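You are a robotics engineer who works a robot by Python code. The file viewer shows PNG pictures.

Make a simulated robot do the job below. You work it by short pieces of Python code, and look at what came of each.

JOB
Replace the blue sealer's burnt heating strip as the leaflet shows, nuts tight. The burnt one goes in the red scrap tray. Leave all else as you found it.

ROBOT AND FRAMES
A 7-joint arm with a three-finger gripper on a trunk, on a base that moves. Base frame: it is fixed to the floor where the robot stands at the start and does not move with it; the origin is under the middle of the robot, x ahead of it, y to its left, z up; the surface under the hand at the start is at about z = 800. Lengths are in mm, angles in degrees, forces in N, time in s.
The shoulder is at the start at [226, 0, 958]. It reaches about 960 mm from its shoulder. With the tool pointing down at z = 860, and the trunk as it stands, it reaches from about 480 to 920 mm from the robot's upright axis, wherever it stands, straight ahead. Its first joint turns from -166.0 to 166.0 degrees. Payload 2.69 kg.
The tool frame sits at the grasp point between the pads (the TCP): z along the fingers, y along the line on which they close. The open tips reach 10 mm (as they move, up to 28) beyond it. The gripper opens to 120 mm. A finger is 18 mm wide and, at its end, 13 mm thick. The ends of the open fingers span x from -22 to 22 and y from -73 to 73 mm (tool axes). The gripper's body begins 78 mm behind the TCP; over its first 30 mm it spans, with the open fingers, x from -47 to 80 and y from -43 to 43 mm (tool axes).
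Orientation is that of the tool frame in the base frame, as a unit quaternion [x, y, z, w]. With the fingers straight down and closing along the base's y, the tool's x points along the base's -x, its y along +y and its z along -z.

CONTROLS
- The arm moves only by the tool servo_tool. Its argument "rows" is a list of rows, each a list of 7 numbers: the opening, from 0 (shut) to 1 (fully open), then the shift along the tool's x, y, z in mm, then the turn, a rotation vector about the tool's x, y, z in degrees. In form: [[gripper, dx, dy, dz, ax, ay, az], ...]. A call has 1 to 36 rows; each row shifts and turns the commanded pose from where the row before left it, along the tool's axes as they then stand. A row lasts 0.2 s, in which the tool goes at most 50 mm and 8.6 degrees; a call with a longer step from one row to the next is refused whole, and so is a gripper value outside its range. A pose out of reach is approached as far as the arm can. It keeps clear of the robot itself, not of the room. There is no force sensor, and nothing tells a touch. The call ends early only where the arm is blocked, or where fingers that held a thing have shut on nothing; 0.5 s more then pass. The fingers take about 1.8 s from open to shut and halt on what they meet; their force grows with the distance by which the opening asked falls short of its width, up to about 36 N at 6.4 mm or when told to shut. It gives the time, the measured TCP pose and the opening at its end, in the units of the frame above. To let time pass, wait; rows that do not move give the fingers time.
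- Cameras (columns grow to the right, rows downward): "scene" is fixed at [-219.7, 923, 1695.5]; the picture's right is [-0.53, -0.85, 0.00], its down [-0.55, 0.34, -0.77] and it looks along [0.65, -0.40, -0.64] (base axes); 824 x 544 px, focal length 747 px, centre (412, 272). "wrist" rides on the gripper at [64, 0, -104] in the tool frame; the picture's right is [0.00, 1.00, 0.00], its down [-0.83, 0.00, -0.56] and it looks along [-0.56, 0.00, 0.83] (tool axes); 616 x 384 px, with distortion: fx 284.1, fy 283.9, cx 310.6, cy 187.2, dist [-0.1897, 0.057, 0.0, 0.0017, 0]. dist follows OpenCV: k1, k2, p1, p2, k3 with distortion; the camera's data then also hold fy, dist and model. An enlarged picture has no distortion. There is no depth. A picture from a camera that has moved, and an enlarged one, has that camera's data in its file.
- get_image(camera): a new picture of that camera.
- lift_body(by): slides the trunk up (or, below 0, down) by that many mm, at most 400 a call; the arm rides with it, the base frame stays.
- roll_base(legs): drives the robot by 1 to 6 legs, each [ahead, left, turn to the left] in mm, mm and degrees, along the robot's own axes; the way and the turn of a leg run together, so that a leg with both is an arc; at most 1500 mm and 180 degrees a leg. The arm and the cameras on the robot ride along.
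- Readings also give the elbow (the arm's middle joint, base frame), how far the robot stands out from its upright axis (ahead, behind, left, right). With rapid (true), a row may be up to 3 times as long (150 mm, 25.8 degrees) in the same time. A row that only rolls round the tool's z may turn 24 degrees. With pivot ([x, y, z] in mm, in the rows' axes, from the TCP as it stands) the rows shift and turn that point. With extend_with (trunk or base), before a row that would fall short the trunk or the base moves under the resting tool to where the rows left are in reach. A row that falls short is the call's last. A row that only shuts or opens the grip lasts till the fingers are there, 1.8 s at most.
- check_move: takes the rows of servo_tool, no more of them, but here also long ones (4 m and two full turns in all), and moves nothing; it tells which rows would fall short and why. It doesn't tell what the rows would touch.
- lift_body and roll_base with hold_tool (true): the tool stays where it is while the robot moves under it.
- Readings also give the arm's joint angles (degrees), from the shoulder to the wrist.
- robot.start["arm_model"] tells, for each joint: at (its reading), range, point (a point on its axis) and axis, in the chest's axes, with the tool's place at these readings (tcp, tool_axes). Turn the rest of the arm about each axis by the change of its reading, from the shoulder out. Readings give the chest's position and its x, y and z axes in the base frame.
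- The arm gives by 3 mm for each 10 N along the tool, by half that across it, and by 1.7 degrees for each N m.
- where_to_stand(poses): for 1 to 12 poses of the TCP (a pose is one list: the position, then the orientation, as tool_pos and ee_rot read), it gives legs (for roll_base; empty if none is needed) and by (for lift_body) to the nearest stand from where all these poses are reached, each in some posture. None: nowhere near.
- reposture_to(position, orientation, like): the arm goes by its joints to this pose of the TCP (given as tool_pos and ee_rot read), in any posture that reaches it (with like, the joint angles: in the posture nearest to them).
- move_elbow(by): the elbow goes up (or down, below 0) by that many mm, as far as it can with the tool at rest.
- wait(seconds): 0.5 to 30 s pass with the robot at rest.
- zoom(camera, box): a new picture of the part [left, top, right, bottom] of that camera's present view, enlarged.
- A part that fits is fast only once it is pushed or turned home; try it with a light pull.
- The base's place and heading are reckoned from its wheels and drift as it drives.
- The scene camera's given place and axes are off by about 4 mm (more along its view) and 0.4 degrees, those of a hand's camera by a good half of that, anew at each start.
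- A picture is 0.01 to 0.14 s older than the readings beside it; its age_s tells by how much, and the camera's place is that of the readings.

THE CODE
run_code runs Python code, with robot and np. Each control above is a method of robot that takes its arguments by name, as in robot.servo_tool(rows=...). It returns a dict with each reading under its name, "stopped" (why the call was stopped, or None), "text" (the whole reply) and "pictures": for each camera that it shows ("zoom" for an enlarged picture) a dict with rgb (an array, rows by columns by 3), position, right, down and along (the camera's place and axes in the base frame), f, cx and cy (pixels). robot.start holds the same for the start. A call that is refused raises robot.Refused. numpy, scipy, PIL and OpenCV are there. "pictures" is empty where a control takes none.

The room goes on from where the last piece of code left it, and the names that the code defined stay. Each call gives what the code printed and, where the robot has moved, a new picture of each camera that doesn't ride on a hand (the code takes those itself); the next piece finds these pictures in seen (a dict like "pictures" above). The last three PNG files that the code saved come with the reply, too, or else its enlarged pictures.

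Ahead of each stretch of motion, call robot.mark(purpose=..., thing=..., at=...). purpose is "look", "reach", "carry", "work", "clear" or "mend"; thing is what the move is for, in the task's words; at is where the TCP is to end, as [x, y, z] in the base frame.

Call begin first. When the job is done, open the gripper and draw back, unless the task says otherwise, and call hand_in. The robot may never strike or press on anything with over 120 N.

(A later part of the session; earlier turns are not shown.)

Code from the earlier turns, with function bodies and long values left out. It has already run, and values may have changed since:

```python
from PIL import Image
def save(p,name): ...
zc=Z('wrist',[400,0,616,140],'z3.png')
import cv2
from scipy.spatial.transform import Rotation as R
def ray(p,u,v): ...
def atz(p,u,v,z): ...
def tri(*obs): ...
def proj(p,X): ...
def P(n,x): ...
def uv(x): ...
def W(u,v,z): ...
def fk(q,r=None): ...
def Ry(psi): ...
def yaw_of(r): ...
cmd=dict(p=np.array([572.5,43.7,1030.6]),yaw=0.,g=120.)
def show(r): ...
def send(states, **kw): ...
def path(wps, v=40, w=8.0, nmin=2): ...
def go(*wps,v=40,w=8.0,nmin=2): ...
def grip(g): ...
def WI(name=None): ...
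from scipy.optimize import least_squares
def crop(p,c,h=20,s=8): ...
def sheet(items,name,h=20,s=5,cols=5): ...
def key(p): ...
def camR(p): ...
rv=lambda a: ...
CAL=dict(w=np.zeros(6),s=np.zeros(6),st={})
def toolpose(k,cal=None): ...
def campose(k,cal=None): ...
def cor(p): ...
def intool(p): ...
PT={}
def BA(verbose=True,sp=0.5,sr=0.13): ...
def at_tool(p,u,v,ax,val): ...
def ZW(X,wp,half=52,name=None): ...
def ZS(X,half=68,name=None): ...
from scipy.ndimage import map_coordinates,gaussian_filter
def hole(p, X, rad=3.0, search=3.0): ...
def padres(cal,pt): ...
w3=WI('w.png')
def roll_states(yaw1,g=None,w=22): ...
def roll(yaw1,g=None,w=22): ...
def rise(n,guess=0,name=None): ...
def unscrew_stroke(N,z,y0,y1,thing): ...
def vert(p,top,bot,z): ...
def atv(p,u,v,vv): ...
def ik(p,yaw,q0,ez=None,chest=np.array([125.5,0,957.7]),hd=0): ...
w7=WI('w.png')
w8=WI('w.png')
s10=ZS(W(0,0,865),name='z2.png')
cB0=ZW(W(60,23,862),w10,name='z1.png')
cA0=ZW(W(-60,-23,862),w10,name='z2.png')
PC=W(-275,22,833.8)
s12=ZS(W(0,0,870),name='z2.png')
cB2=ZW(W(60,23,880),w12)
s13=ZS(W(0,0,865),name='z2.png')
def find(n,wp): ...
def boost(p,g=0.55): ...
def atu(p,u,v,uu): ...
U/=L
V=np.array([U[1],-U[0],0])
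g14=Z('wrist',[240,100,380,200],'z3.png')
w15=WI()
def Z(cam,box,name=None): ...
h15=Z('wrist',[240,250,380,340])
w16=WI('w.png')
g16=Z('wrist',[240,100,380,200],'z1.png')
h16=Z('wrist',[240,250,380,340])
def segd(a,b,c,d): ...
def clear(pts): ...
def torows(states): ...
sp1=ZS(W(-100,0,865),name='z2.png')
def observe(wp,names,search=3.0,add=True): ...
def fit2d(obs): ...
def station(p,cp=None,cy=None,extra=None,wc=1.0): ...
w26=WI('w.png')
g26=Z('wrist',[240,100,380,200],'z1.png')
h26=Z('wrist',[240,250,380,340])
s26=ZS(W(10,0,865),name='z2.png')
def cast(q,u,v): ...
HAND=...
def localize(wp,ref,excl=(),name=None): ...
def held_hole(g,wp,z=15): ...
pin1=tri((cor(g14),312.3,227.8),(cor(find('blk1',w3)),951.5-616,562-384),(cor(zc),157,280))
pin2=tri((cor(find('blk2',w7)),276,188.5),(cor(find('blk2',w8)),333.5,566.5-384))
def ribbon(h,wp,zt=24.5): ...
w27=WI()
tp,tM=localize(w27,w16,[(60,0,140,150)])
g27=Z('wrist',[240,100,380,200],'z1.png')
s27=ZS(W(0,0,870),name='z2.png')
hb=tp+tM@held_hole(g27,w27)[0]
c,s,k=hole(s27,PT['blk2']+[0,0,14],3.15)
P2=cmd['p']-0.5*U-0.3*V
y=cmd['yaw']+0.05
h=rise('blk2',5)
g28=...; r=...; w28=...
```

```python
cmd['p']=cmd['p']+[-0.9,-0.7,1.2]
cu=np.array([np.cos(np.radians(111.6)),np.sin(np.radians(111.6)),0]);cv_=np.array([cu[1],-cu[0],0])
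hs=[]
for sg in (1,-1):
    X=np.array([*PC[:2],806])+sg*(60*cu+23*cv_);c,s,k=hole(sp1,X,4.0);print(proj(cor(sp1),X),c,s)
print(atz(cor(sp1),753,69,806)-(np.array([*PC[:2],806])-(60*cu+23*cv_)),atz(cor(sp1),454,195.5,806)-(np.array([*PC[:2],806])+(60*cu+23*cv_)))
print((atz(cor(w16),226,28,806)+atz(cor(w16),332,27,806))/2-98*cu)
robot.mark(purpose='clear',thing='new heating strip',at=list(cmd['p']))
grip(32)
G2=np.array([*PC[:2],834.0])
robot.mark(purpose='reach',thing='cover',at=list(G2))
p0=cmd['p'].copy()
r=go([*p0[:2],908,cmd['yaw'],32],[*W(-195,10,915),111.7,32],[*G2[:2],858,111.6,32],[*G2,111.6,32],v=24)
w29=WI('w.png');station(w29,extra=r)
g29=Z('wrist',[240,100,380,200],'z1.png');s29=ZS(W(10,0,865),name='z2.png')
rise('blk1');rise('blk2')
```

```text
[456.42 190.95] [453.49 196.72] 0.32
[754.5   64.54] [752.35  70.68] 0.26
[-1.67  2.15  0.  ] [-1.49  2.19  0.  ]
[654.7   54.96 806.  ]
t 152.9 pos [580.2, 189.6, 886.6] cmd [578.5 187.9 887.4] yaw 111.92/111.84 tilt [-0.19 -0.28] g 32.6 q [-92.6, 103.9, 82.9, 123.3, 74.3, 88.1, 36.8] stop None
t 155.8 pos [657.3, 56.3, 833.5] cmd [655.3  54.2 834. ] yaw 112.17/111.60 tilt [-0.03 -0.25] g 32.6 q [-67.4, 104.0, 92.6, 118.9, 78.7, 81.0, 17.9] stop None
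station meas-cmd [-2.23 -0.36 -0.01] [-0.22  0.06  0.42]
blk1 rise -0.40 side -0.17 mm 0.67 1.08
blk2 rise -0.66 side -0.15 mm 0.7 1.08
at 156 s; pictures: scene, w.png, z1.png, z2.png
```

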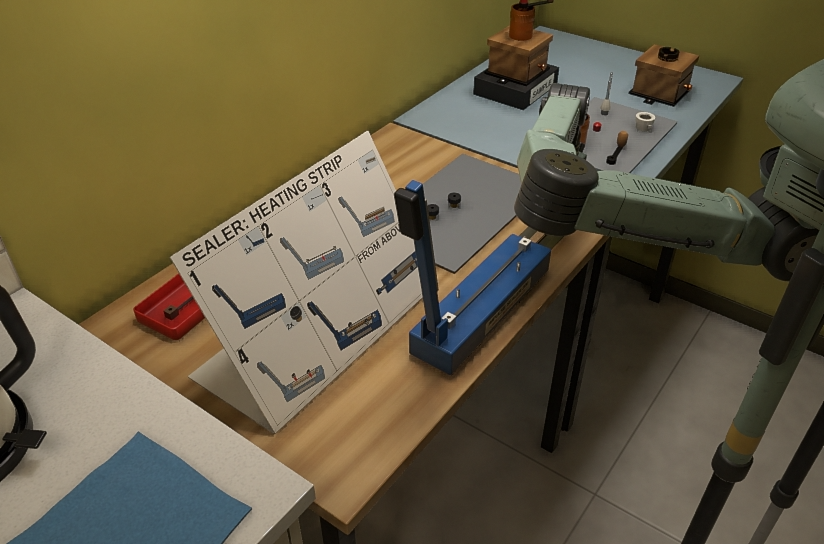

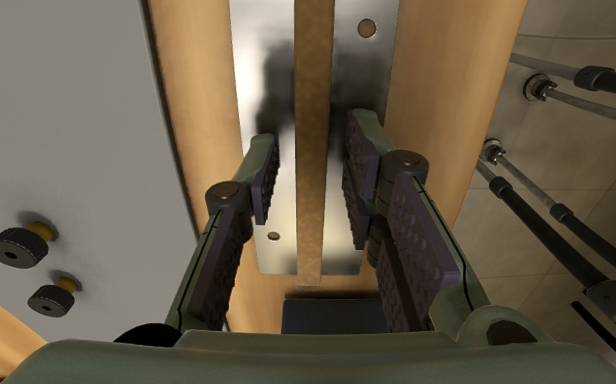

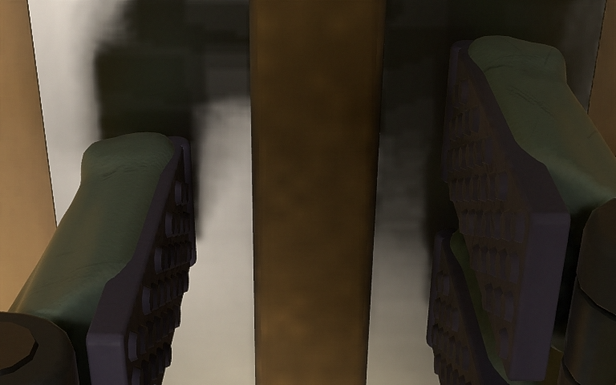

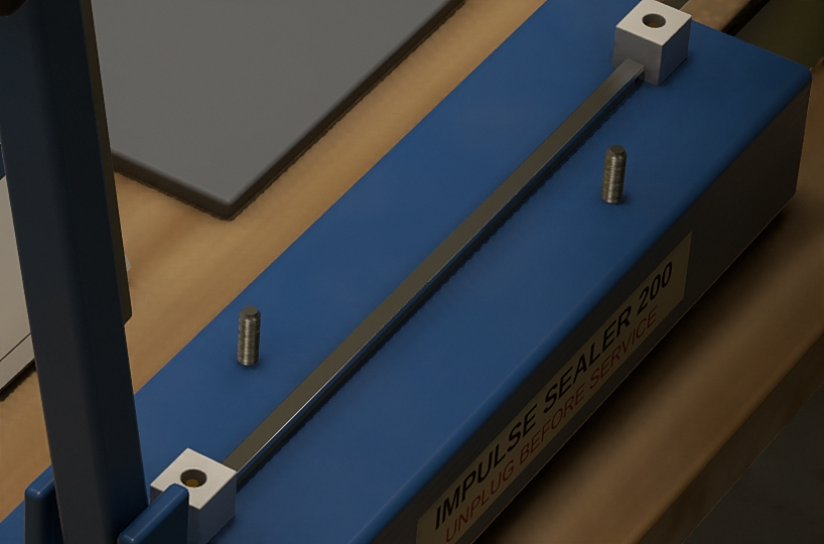

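```python
tp,tM=toolpose(key(w29))
k1=ZW(tp+tM@[60,23,28],w29);k2=ZW(tp+tM@[-60,-23,28],w29)
G2c=G2+Ry(111.6)@[-1.0,-0.3,0]
r=send([[*G2c,111.6,24],[*G2c,111.6,0]])
w30=WI();station(w30,extra=r);tp,tM=toolpose(key(w30))
k3=ZW(tp+tM@[60,23,28],w30);k4=ZW(tp+tM@[-60,-23,28],w30);k5=ZW(tp+tM@[-98,0,28],w30,half=60,name='z2.png')
Image.fromarray(np.vstack([np.hstack([k1['rgb'][:384],k2['rgb'][:384]]),np.hstack([k3['rgb'][:384],k4['rgb'][:384]])])).save('z1.png')
save(cB2,'z3.png')
```

```text
t 156.7 pos [656.6, 57.1, 833.4] cmd [655.2  55.2 834. ] yaw 112.17/111.60 tilt [-0.03 -0.25] g 15.8 q [-67.6, 103.9, 92.6, 118.9, 78.7, 81.0, 18.0] stop None
station meas-cmd [-0.39  0.53 -0.9 ] [-0.3   0.02  0.48]
at 157 s; pictures: scene, z2.png, z1.png, z3.png
```

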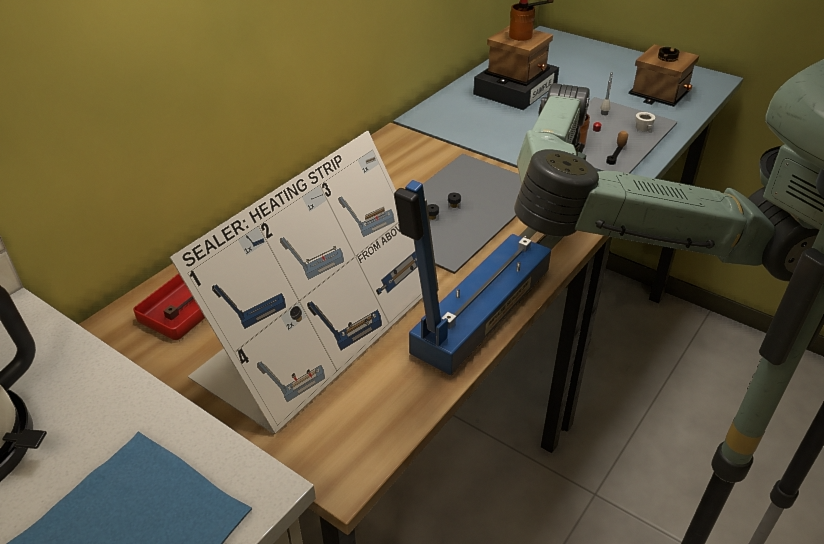

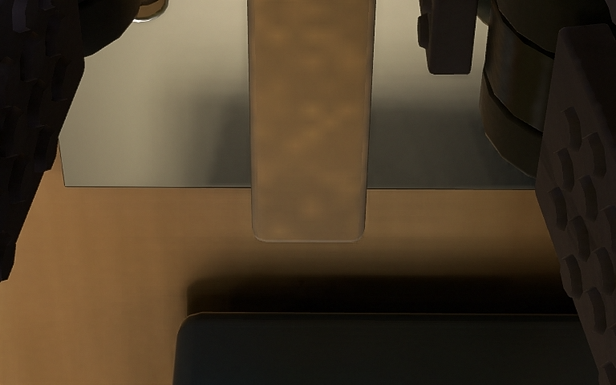

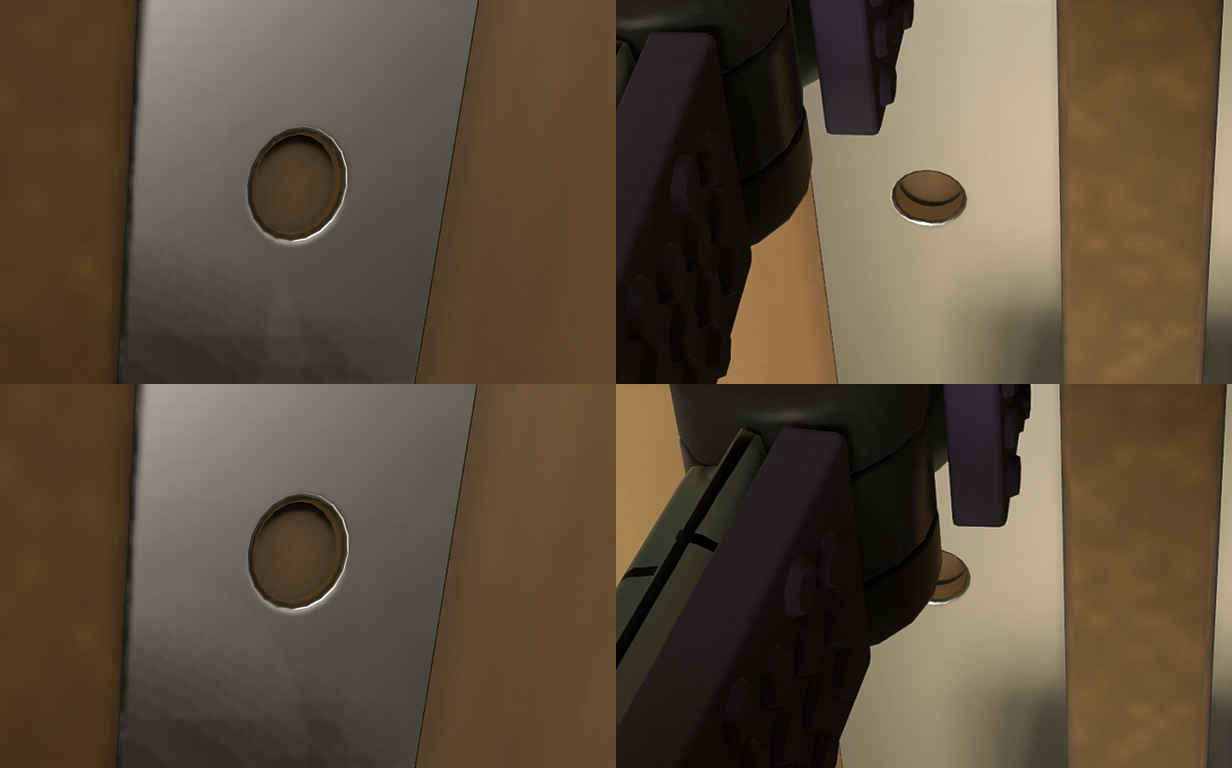

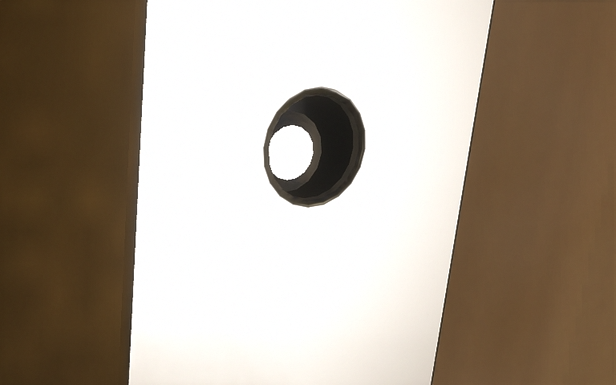

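```python
for z in (26,27,28,29):
    a,b=at_tool(k1,297.5,184,2,z),at_tool(k2,313.3,197.5,2,z);print(z,a,b,np.linalg.norm(a-b))
print(np.linalg.norm(PT['nutA']-PT['nutB']))
zc_=27.5
HA,HB=at_tool(k3,298.7,168,2,zc_),at_tool(k4,317,192.5,2,zc_);print(HA,HB,'before',at_tool(cB2,314.5,147,2,27.6))
SA,SB=PT['nutA'].copy(),PT['nutB'].copy()
stB=tri((cor(cB0),340,146.5),(cor(s13),232,329));stA=tri((cor(cA0),305.5,280),(cor(s13),598.5,168.5));print(uv(stA[0]),stA[1],uv(stB[0]),stB[1],uv(SA),uv(SB))
d1=Ry(0)@(HB-HA);d2=SB-SA;YC=np.degrees(np.arctan2(d2[1],d2[0])-np.arctan2(d1[1],d1[0]))
TC=(SA+SB)/2-Ry(YC)@((HA+HB)/2);TC[2]=887.5;print(YC,uv(TC))
robot.mark(purpose='carry',thing='cover',at=list(TC))
p0=cmd['p'].copy()
r=go([*p0[:2],870,111.6,0],[*W(-250,20,915),111.6,0],[*W(-110,6,927),YC,0],[*TC[:2],911,YC,0],v=26)
w31=WI('w.png');station(w31,extra=r);tp,tM=toolpose(key(w31))
k6=ZW(tp+tM@[60,23,28],w31,name='z1.png');s31=ZS(W(0,0,870),name='z2.png')
```

```text
26 [58.03 22.75 26.  ] [-59.14 -23.09  26.  ] 125.81504422753122
27 [57.98 22.94 27.  ] [-60.09 -23.26  27.  ] 126.78634375760178
28 [57.94 23.12 28.  ] [-61.03 -23.43  28.  ] 127.75764328767234
29 [57.9 23.3 29. ] [-61.98 -23.6   29.  ] 128.72894281774293
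128.4591147176887
[59.11 22.99 27.5 ] [-59.81 -22.89  27.5 ] before [60.55 23.25 27.6 ]
[-60.4  -22.8  874.41] [0.12, 0.12] [ 60.07  23.23 874.91] [0.2, 0.2] [-60.02 -22.79 884.27] [ 59.94  23.17 884.26]
111.68585030444595 [ -0.39   0.23 887.5 ]
t 160.4 pos [533.4, 303.1, 908.9] cmd [533.9 301.5 911. ] yaw 112.17/111.69 tilt [-0.03 -0.25] g 15.8 q [-105.2, 101.6, 79.9, 116.1, 74.9, 93.8, 55.7] stop None
station meas-cmd [-1.64  0.92 -1.97] [-0.32  0.13  0.33]
at 160 s; pictures: scene, w.png, z1.png, z2.png
```

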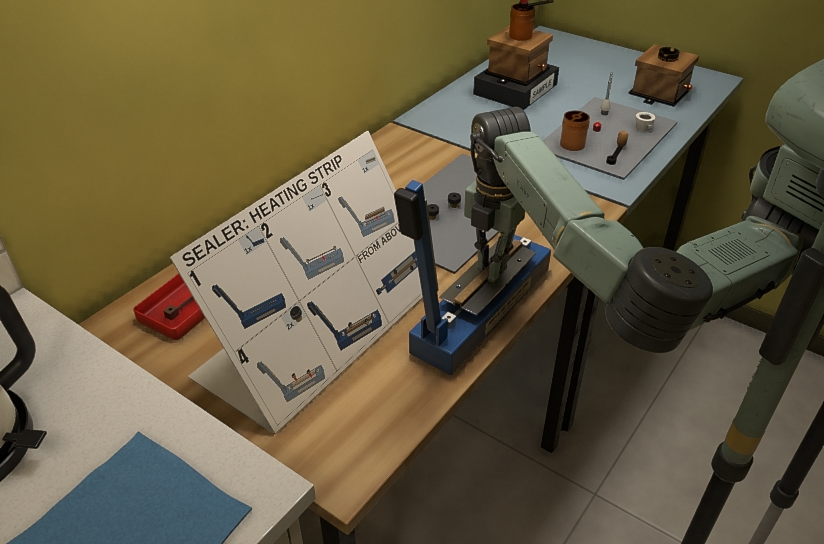

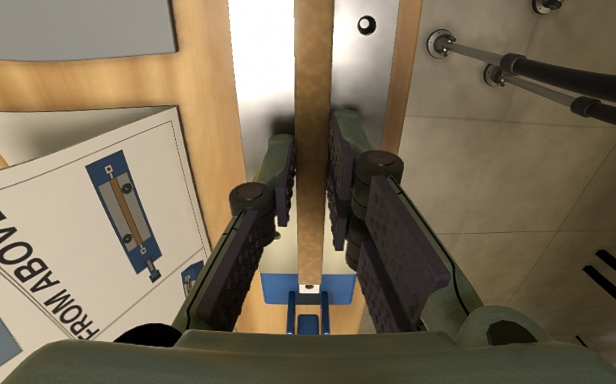

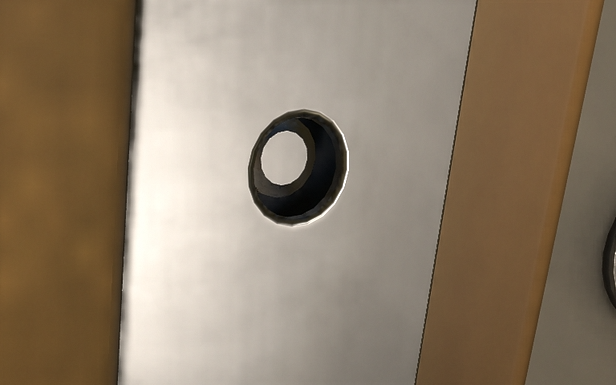

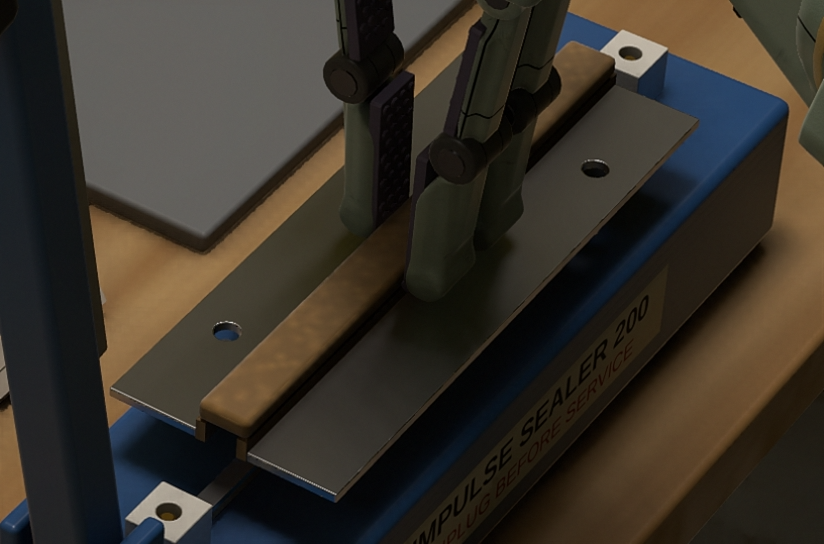

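```python
ha=at_tool(k6,298.5,167.5,2,28.5)
for zs in (34.5,35.5,36.5):
    e=Ry(YC)@(ha-at_tool(k6,284,158,2,zs));print(zs,'hole-stud u,v',e@U,e@V)
for z in (881,882,883):
    print(z,uv(atz(cor(s31),595.5,168,z))-uv(SA),uv(atz(cor(s31),227.3,331,z))-uv(SB))
print('ref',uv(atz(cor(s12),599,160.7,882))-uv(SA),uv(atz(cor(s12),230,323.3,882))-uv(SB))
sheet([('a',s31,(595.5,168)),('b',s31,(227.3,331)),('a',s12,(599,160.7)),('b',s12,(230,323.3))],'z1.png',cols=4)
```

```text
34.5 hole-stud u,v 0.5007622087105 -0.26687863804480827
35.5 hole-stud u,v 0.4730390988157003 -0.09436387386205898
36.5 hole-stud u,v 0.4453159889209005 0.07815089032068684
881 [ 0.67 -0.73 -3.27] [ 1.13 -1.13 -3.26]
882 [ 1.8  -1.28 -2.27] [ 2.11 -1.74 -2.26]
883 [ 2.92 -1.83 -1.27] [ 3.08 -2.34 -1.26]
ref [-0.65  0.95 -2.27] [-0.03  0.76 -2.26]
at 160 s; pictures: z1.png
```

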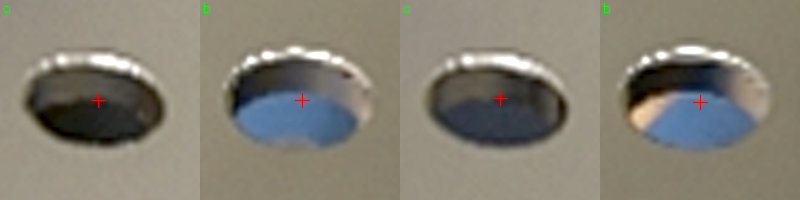

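```python
P3=cmd['p']-0.6*U+0.45*V;y=cmd['yaw']-0.1
robot.mark(purpose='carry',thing='cover',at=[*P3[:2],889])
r=send([[*P3[:2],z,y,0] for z in (909.5,907,904.5,902,899)])
w32=WI();station(w32,extra=r);tp,tM=toolpose(key(w32))
k7=ZW(tp+tM@[60,23,28],w32,name='z1.png');s32=ZS(W(0,0,870),name='z2.png')
```

```text
t 162.0 pos [535.1, 301.2, 898.1] cmd [534.5 301.1 899. ] yaw 112.17/111.59 tilt [-0.03 -0.25] g 15.8 q [-104.9, 100.9, 81.2, 116.5, 76.1, 93.0, 55.4] stop None
station meas-cmd [-0.22  0.42 -1.44] [-0.25  0.04  0.43]
at 162 s; pictures: scene, z1.png, z2.png
```

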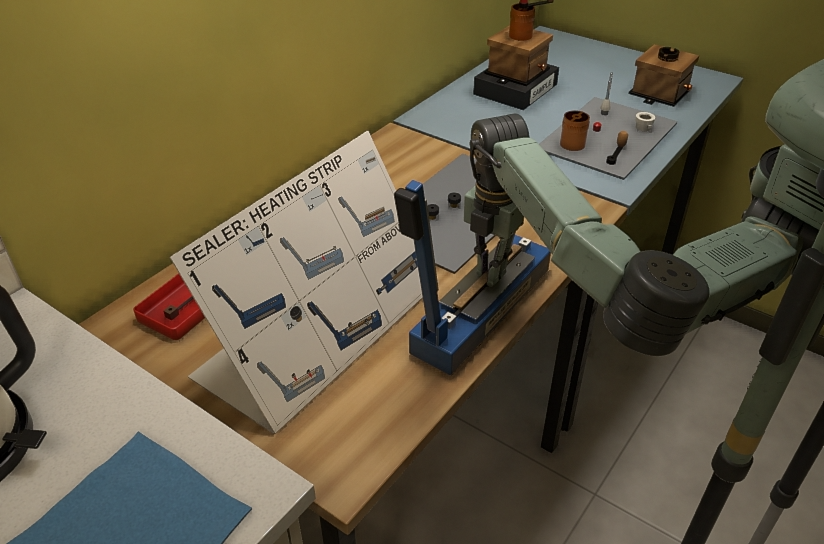

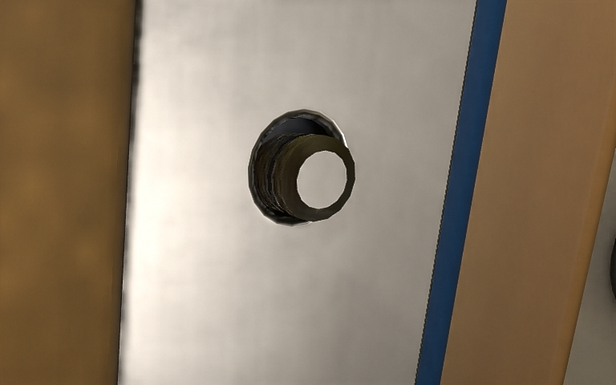

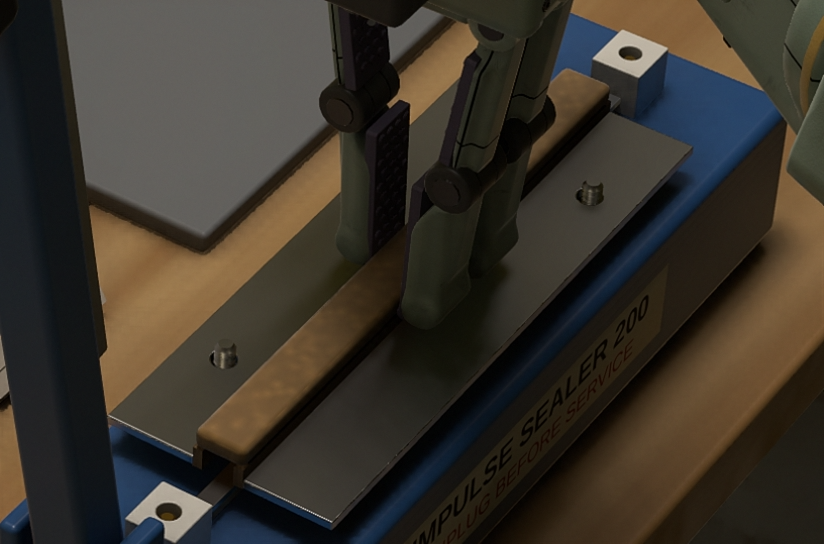

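```python
P3=cmd['p']+0.4*U-0.3*V
r=send([[*P3[:2],z,cmd['yaw'],0] for z in (896,892.5,890,888.7)])
s33=ZS(W(0,0,865))
print('cover corner seated?');sheet([('now',s33,(338,533)),('was',s10,(338,533)),('now',s33,(696,158)),('was',s10,(696,158))],'z1.png',cols=4)
if r['tool_pos'][2]<891:
    robot.mark(purpose='clear',thing='cover',at=list(cmd['p']))
    grip(34)
    cmd['p']=cmd['p']+[-0.4,0.2,-1.0]
    KB=np.array([*PT['pB'][:2],848.5])
    robot.mark(purpose='reach',thing='far nut',at=list(KB))
    p0=cmd['p'].copy()
    r=go([*p0[:2],908,113,34],[*W(-80,110,925),170,38],[*KB[:2],873,222,38],[*KB,226,38],v=26,w=8.4)
    w34=WI('w.png');station(w34,extra=r)
    g34=Z('wrist',[240,100,380,200],'z3.png');print(held_hole(g34,w34,14.4))
    s34=ZS(W(0,0,865),name='z2.png')
```

```text
t 163.0 pos [534.7, 302.4, 888.9] cmd [534.1 301.3 888.7] yaw 112.17/111.59 tilt [-0.03 -0.25] g 15.8 q [-104.9, 100.3, 82.2, 116.8, 77.1, 92.3, 55.3] stop None
cover corner seated?
t 163.8 pos [535.4, 302.3, 887.4] cmd [534.1 301.3 888.7] yaw 112.17/111.59 tilt [-0.03 -0.25] g 34.5 q [-105.0, 100.2, 82.3, 116.9, 77.1, 92.2, 55.3] stop None
t 167.8 pos [801.7, 243.9, 847.6] cmd [801.2 240.3 848.5] yaw -133.84/226.00 tilt [-0.08 -0.41] g 37.3 q [-59.2, 104.8, 102.5, 73.5, 71.7, 82.7, -57.4] stop None
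station meas-cmd [-1.3  -1.72 -0.81] [-0.41 -0.05 -0.01]
(array([ 0.45, -0.91, 14.4 ]), 0.3, 1.04)
at 168 s; pictures: scene, w.png, z3.png, z2.png
```

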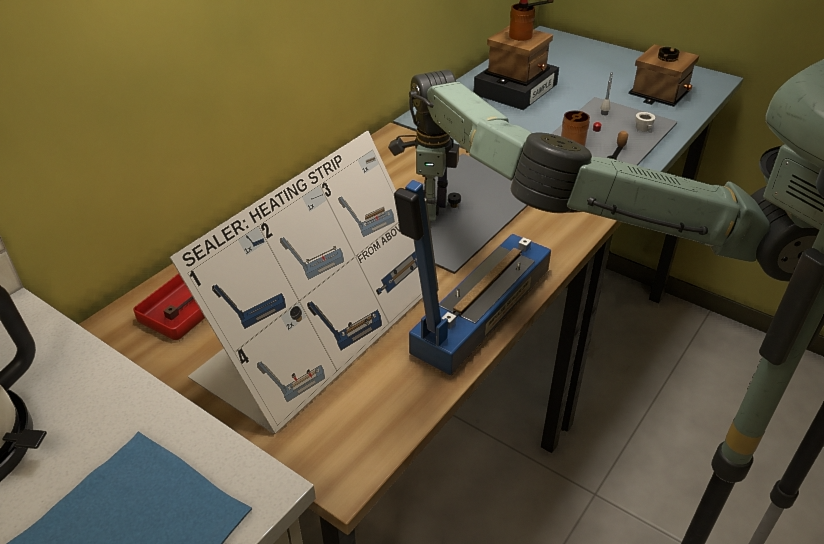

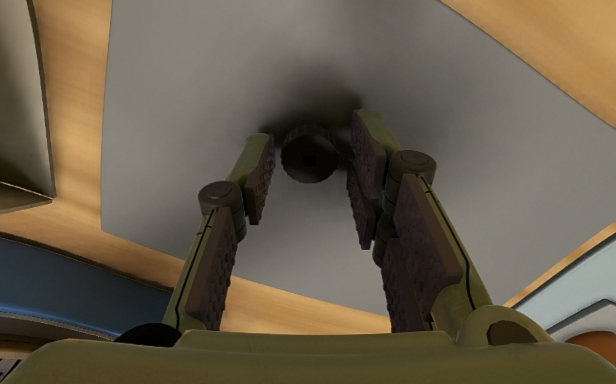

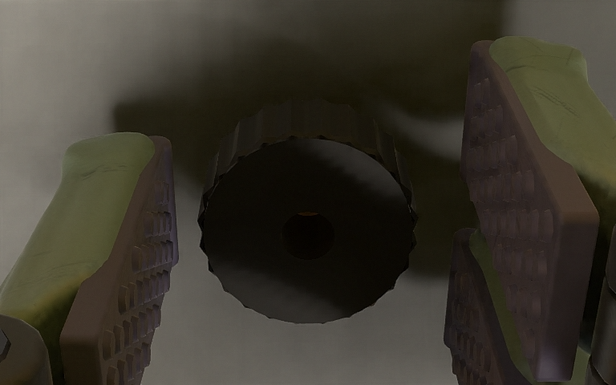

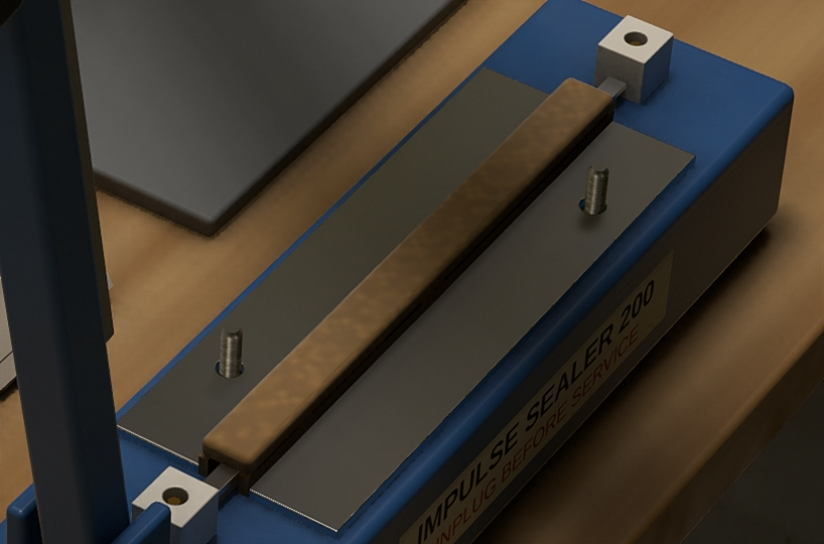

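```python
ch=np.array([135.5,-3.5,1033.7])
print(ik([533,366,903],346,np.array([-105,101,80,110,75,93,-160.]),1120,ch)[0],ik([534,237,903],326,np.array([-105,101,80,110,75,93,-160.]),1120,ch)[0])
K=cmd['p']+Ry(cmd['yaw'])@[0.4,-1.0,0]
r=send([[*K,cmd['yaw'],30],[*K,cmd['yaw'],0]])
NB=np.array([*SB[:2]])+[-0.2,0.5]
robot.mark(purpose='carry',thing='far nut',at=[*NB,902.5])
if 23<r['grip_width']<27:
    r=go([*K[:2],872,229,0],[*W(-70,105,935),285,0],[*W(48,28,934),338,0],[*NB,918,346,0],v=26,w=8.4)
w35=WI('w.png');station(w35,extra=r)
g35=Z('wrist',[240,100,380,200],'z1.png');print(held_hole(g35,w35,14.4))
s35=ZS(SB,name='z2.png');rise('nutB',19)
```

```text
[-106.07  103.3    84.23  106.84   75.61   91.55 -167.63] [-103.25  102.82   79.29  124.56   73.41   91.34 -168.72]
t 168.7 pos [800.0, 243.0, 848.0] cmd [800.7 241.3 848.5] yaw -133.84/226.00 tilt [-0.08 -0.41] g 25.1 q [-59.3, 104.9, 102.4, 73.7, 71.7, 82.6, -57.4] stop None
t 172.7 pos [532.3, 367.2, 918.4] cmd [532.8 366.5 918. ] yaw -13.44/346.00 tilt [ 0.09 -0.24] g 25.1 q [-106.4, 109.0, 86.2, 106.0, 70.4, 88.2, -166.2] stop None
station meas-cmd [ 0.11 -0.77  0.14] [-0.23  0.02  0.4 ]
(array([ 0.59,  0.46, 14.4 ]), 0.59, 1.04)
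nutB rise 19.37 side -0.11 mm 0.24 1.08
at 173 s; pictures: scene, w.png, z1.png, z2.png
```

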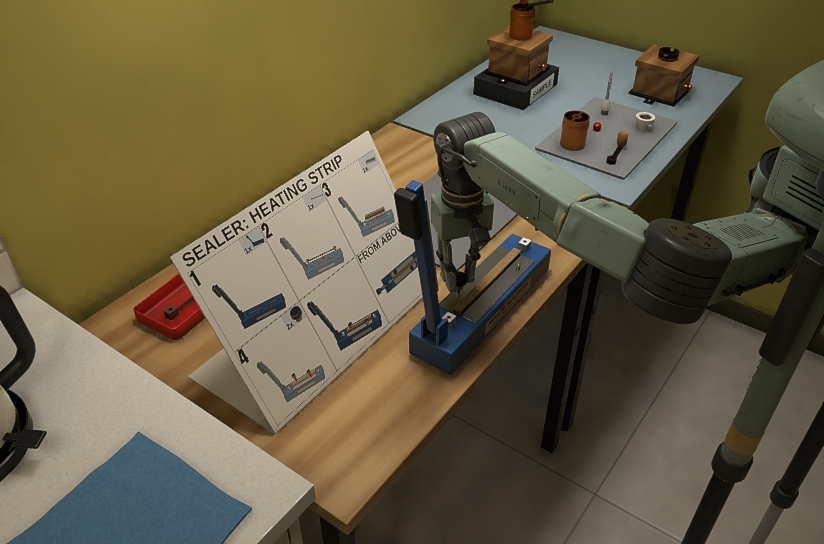

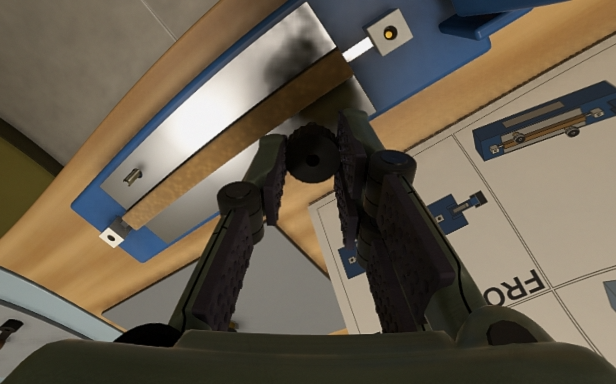

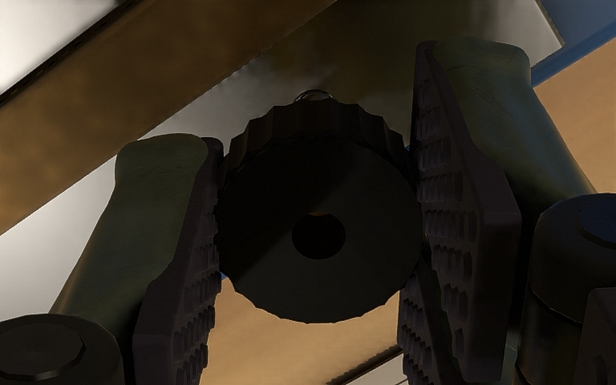

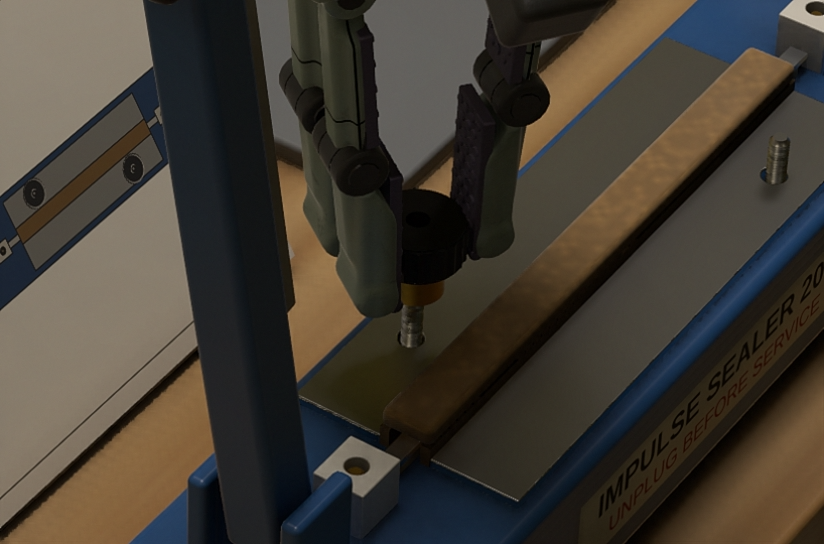

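```python
FIX=dict(pin1=pin1[0],pin2=pin2[0],stA=np.array([*SA[:2],874.6]),stB=np.array([*SB[:2],874.6]))
def pin_px(p,X):
    im=p['rgb'].astype(float);c=proj(cor(p),X);yy,xx=np.mgrid[:im.shape[0],:im.shape[1]]
    sc=(im[:,:,0]-im[:,:,2])*(np.hypot(xx-c[0],yy-c[1])<45);m=sc>0.7*np.percentile(sc[sc>0],98)
    n,lab,stt,cen=cv2.connectedComponentsWithStats(m.astype(np.uint8));i=1+stt[1:,4].argmax();return cen[i]
m1=ZW(FIX['pin2'],w35);m2=ZW(FIX['stA'],w35);c1=pin_px(m1,FIX['pin2'])
print(c1,atz(cor(m1),*c1,870.33)-FIX['pin2'],proj(cor(m2),FIX['stA']))
for n,o in (('nb1','blk1'),('nb2','blk2')):
    c,s,k=hole(s34,PT[o],3.15);PT[n]=atz(cor(s34),*c,872.95);print(n,uv(PT[n]))
o35=observe(w35,['nb1','nb2'],add=False)
sheet([('pin',m1,c1),('st',m2,proj(cor(m2),FIX['stA'])),('nut',s35,proj(cor(s35),SB+[0,0,19.4])),('collar',s35,proj(cor(s35),SB+[0,0,-5]))],'z1.png',h=40,s=4,cols=4)
tp,tM=toolpose(key(w35));print(tp,tp+tM@held_hole(g35,w35,14.4)[0]-SB)
```

```text
[297.52 202.65] [-0.47  0.39  0.02] [333.2  197.27]
nb1 [-121.44   -0.21  872.95]
nb2 [122.5   -0.43 872.95]
nb1 [325.5  180.51] 0.68 1.08 shift [-0.91  0.    0.  ]
nb2 [301.43 198.36] 0.7 1.08 shift [-0.95  0.34  0.  ]
[532.37 365.94 918.18] [-1.11  0.49 19.52]
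at 173 s; pictures: z3.png, z1.png
```

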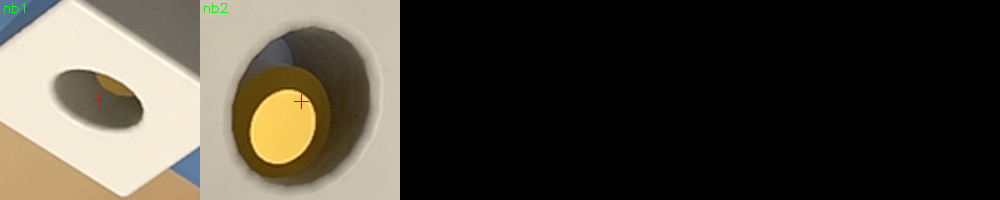

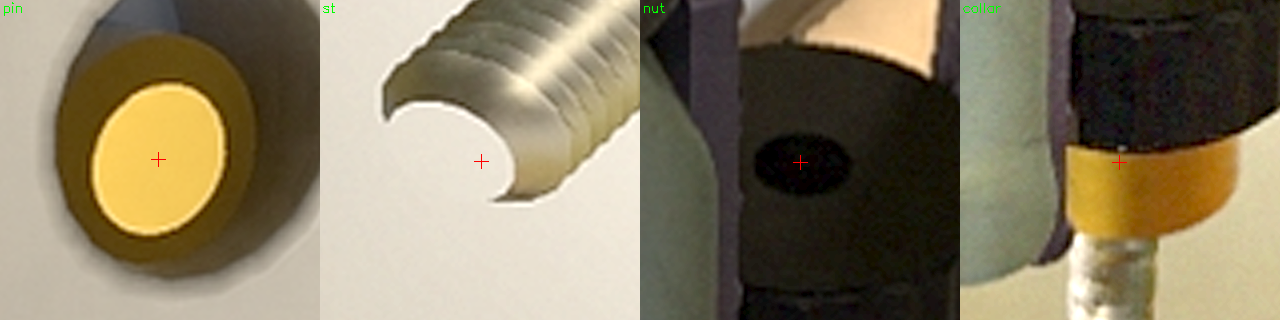

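```python
NB=NB+[0.4,-0.1]
robot.mark(purpose='carry',thing='far nut',at=[*NB,900.5])
r=send([[*NB,z,346,0] for z in (916,913.5,911,908.5,906)])
h=rise('nutB',7.5,'z1.png')
if h<9.5:
    r=send([[*NB,z,346,0] for z in (903.5,901.5,900.3)])
    h=rise('nutB',3.5,'z2.png')
g36=Z('wrist',[240,100,380,200],'z3.png')
```

```text
t 174.0 pos [532.3, 366.9, 906.1] cmd [533.2 366.4 906. ] yaw -13.55/346.00 tilt [ 0.09 -0.24] g 25.1 q [-106.3, 108.4, 87.3, 106.5, 71.4, 87.2, -166.3] stop None
nutB rise 7.91 side 0.34 mm 0.27 1.08
t 174.8 pos [533.4, 367.4, 902.6] cmd [533.2 366.4 900.3] yaw -13.55/346.00 tilt [ 0.19 -0.37] g 25.1 q [-106.3, 108.0, 87.7, 106.7, 71.8, 86.8, -166.4] stop None
nutB rise 3.92 side 0.16 mm 0.31 1.08
at 175 s; pictures: scene, z1.png, z2.png, z3.png
```

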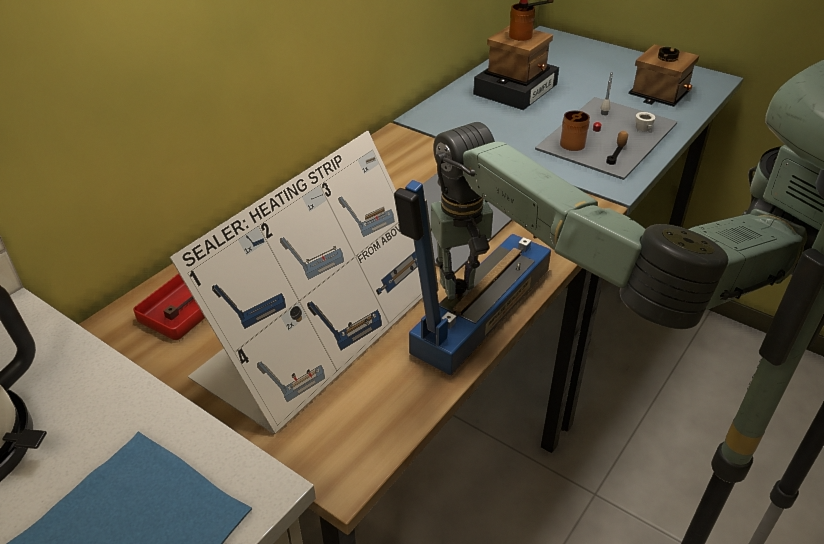

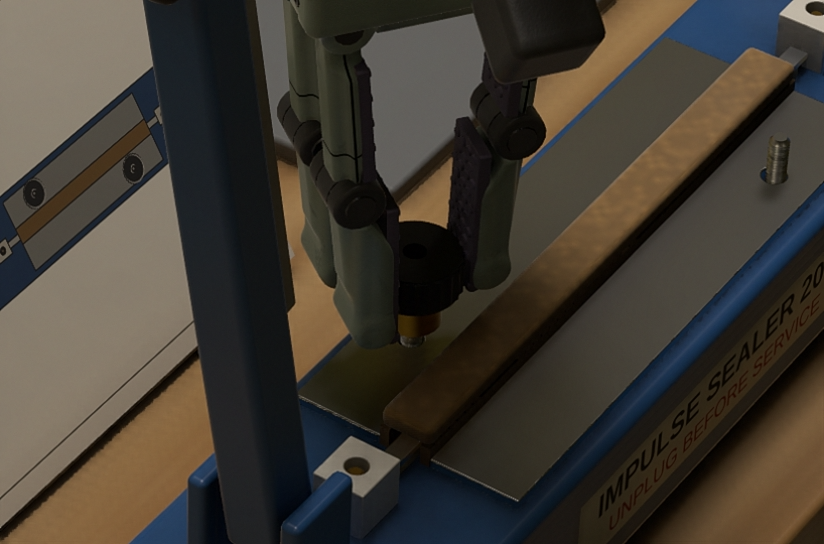

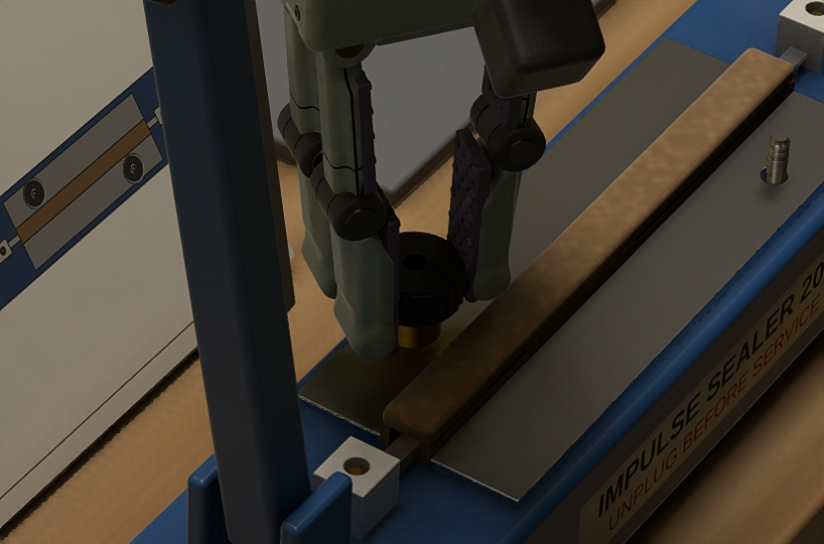

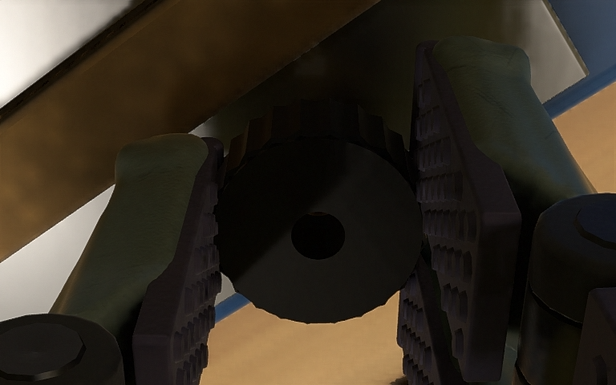

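```python
robot.mark(purpose='work',thing='far nut',at=[*NB,900.3])
r=roll(14);print(r['elbow'])
def nut_h(n,fixed):
    wp=WI();station(wp,extra=r)
    ob=observe(wp,fixed,add=False);k=key(wp)
    g=Z('wrist',[240,100,380,200],'z1.png');tp,tM=toolpose(k);c,s,_=hole(g,tp+tM@[0,0,14.4],3.15)
    def f(x):
        CAL['st'][k]=x[:6];e=[(proj(cor(p),PT[m_])-cc)/1.5 for m_,p,cc in ob]+[(proj(cor(g),PT[n]+[0,0,x[6]])-c)/0.8]
        return np.r_[np.ravel(e),x[:3]/1.2,x[3:6]/0.15]
    s_=least_squares(f,np.zeros(7));f(s_.x);print(n,'height %.2f'%s_.x[6],'score',s,'cost %.1f'%s_.cost,'tool-cmd',toolpose(k)[0]-cmd['p']);return s_.x[6]
nut_h('nutB',['nb1','nb2']);ZS(SB,name='z2.png');rise('nb2')
```

```text
t 178.6 pos [534.7, 367.9, 900.9] cmd [533.2 366.4 900.3] yaw 14.14/14.00 tilt [0. 0.] g 25.1 q [-104.8, 96.5, 79.5, 106.8, 80.7, 98.2, 162.9] stop None
[174.6, 349.9, 1082.6]
station meas-cmd [0.67 0.35 0.13] [-0.01  0.15 -0.  ]
nb1 [ 57.01 189.29] 0.69 1.08 shift [-0.84  1.26  0.  ]
nb2 [302.13 201.48] 0.7 1.04 shift [-0.69  0.41  0.  ]
nutB height 3.34 score 0.37 cost 0.4 tool-cmd [ 0.99 -0.48  0.6 ]
nb2 rise -0.07 side -0.09 mm 0.69 1.08
at 179 s; pictures: scene, z3.png, z1.png, z2.png
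```

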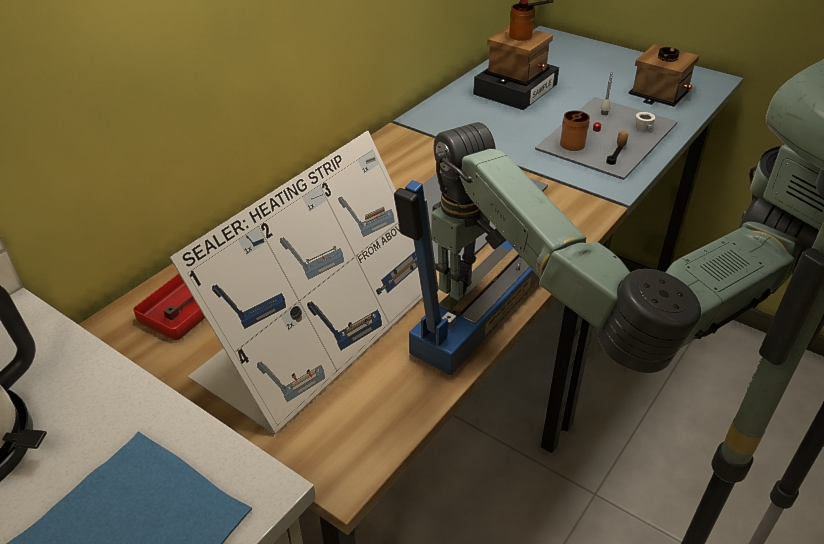

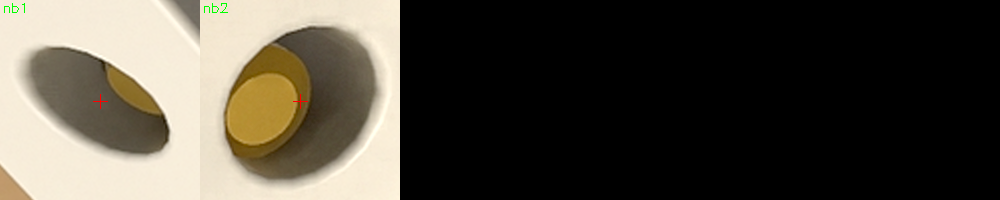

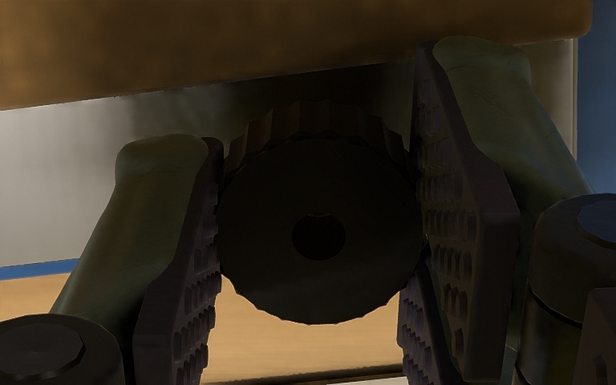

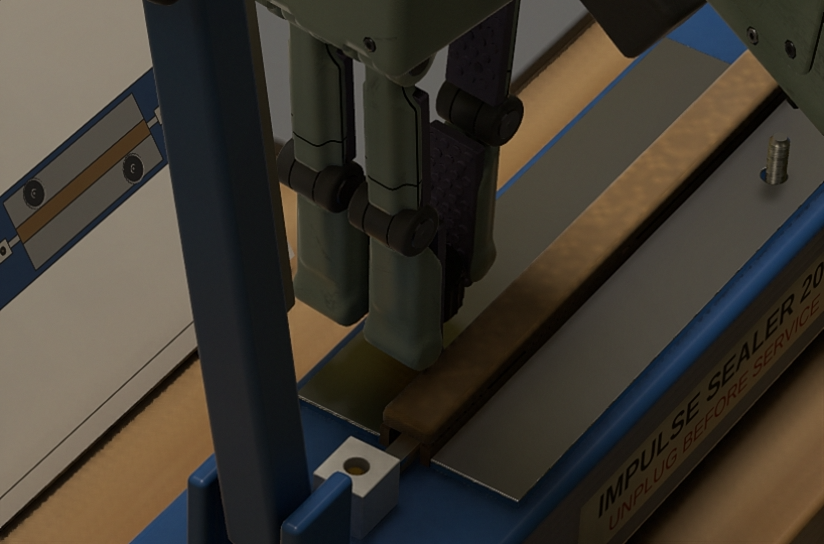

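```python
def rewind(N,z,y0,thing):
    robot.mark(purpose='work',thing=thing,at=[*N,z])
    send([[*N,z,cmd['yaw'],30],[*N,z,cmd['yaw'],38]])
    st=roll_states(y0,38);st.append([*N,z,y0,0]);return send(st)
NB=NB+[-0.4,0.1]
h=3.92
for i in range(3):
    r=rewind(NB,898.3+h-0.92,346,'far nut')
    h1=rise('nutB',h-0.9,'z2.png');e=rise('nb2');d=h-h1;h=h1
    if r['stopped'] or abs(d-0.92)>0.3 or abs(e)>1 or not 23<r['grip_width']<27: print('halt');break
    r=roll(13)
    if r['stopped']: break
else:
    r=rewind(NB,898.5,346,'far nut');h=rise('nutB',0.3,'z2.png');rise('nb2')
gk0=Z('wrist',[240,100,380,200],'z1.png')
```

```text
t 179.2 pos [532.0, 366.5, 901.7] cmd [532.8 366.5 901.3] yaw 14.14/14.00 tilt [0. 0.] g 37.9 q [-104.8, 96.5, 79.4, 107.0, 80.6, 98.3, 162.8] stop None
t 183.9 pos [532.8, 368.0, 901.0] cmd [532.8 366.5 901.3] yaw -13.67/346.00 tilt [-0.05 -0.46] g 24.9 q [-106.3, 109.6, 89.1, 106.8, 70.6, 85.3, -166.0] stop None
nutB rise 2.97 side 0.08 mm 0.33 1.08
nb2 rise -0.07 side -0.15 mm 0.68 1.08
t 187.7 pos [534.0, 367.3, 900.7] cmd [532.8 366.5 901.3] yaw 13.21/13.00 tilt [-0.11 -0.01] g 24.9 q [-104.4, 94.1, 77.8, 106.9, 82.4, 100.5, 163.4] stop None
t 188.6 pos [533.3, 369.0, 900.9] cmd [532.8 366.5 900.4] yaw 13.67/13.00 tilt [-0.01  0.11] g 38.2 q [-104.4, 94.2, 77.7, 106.7, 82.4, 100.6, 163.3] stop None
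t 193.3 pos [533.4, 367.2, 900.4] cmd [532.8 366.5 900.4] yaw -13.44/346.00 tilt [-0.01 -0.11] g 25.0 q [-106.3, 111.9, 90.7, 106.9, 69.0, 83.2, -165.4] stop None
nutB rise 2.06 side 0.11 mm 0.33 1.08
nb2 rise -0.07 side -0.09 mm 0.69 1.08
t 197.6 pos [533.1, 367.4, 899.6] cmd [532.8 366.5 900.4] yaw 13.21/13.00 tilt [-0.21 -0.14] g 25.1 q [-104.5, 94.6, 78.3, 106.9, 81.9, 99.8, 163.5] stop None
t 199.4 pos [532.3, 368.3, 899.4] cmd [532.8 366.5 899.4] yaw 13.21/13.00 tilt [-0.11 -0.01] g 37.8 q [-104.5, 94.6, 78.4, 106.9, 82.0, 99.8, 163.5] stop None
t 204.1 pos [533.8, 367.4, 899.0] cmd [532.8 366.5 899.4] yaw -13.89/346.00 tilt [-0.03 -0.23] g 25.2 q [-106.2, 110.4, 89.9, 106.8, 70.1, 84.4, -165.4] stop None
nutB rise 1.13 side 0.19 mm 0.3 1.08
nb2 rise -0.07 side -0.12 mm 0.69 1.08
t 207.9 pos [533.9, 367.1, 898.6] cmd [532.8 366.5 899.4] yaw 13.33/13.00 tilt [0. 0.] g 25.2 q [-104.4, 94.2, 78.2, 107.0, 82.4, 100.0, 163.4] stop None
t 208.8 pos [533.8, 367.8, 899.4] cmd [532.8 366.5 898.5] yaw 13.10/13.00 tilt [-0.11 -0.01] g 37.9 q [-104.4, 94.2, 78.2, 106.9, 82.4, 100.1, 163.6] stop None
t 213.5 pos [533.1, 367.3, 898.1] cmd [532.8 366.5 898.5] yaw -13.55/346.00 tilt [-0.25 -0.2 ] g 25.3 q [-106.1, 112.2, 91.4, 106.9, 68.9, 82.6, -165.3] stop None
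nutB rise 0.20 side 0.13 mm 0.31 1.08
nb2 rise -0.07 side -0.12 mm 0.69 1.08
at 214 s; pictures: scene, z2.png, z1.png
```

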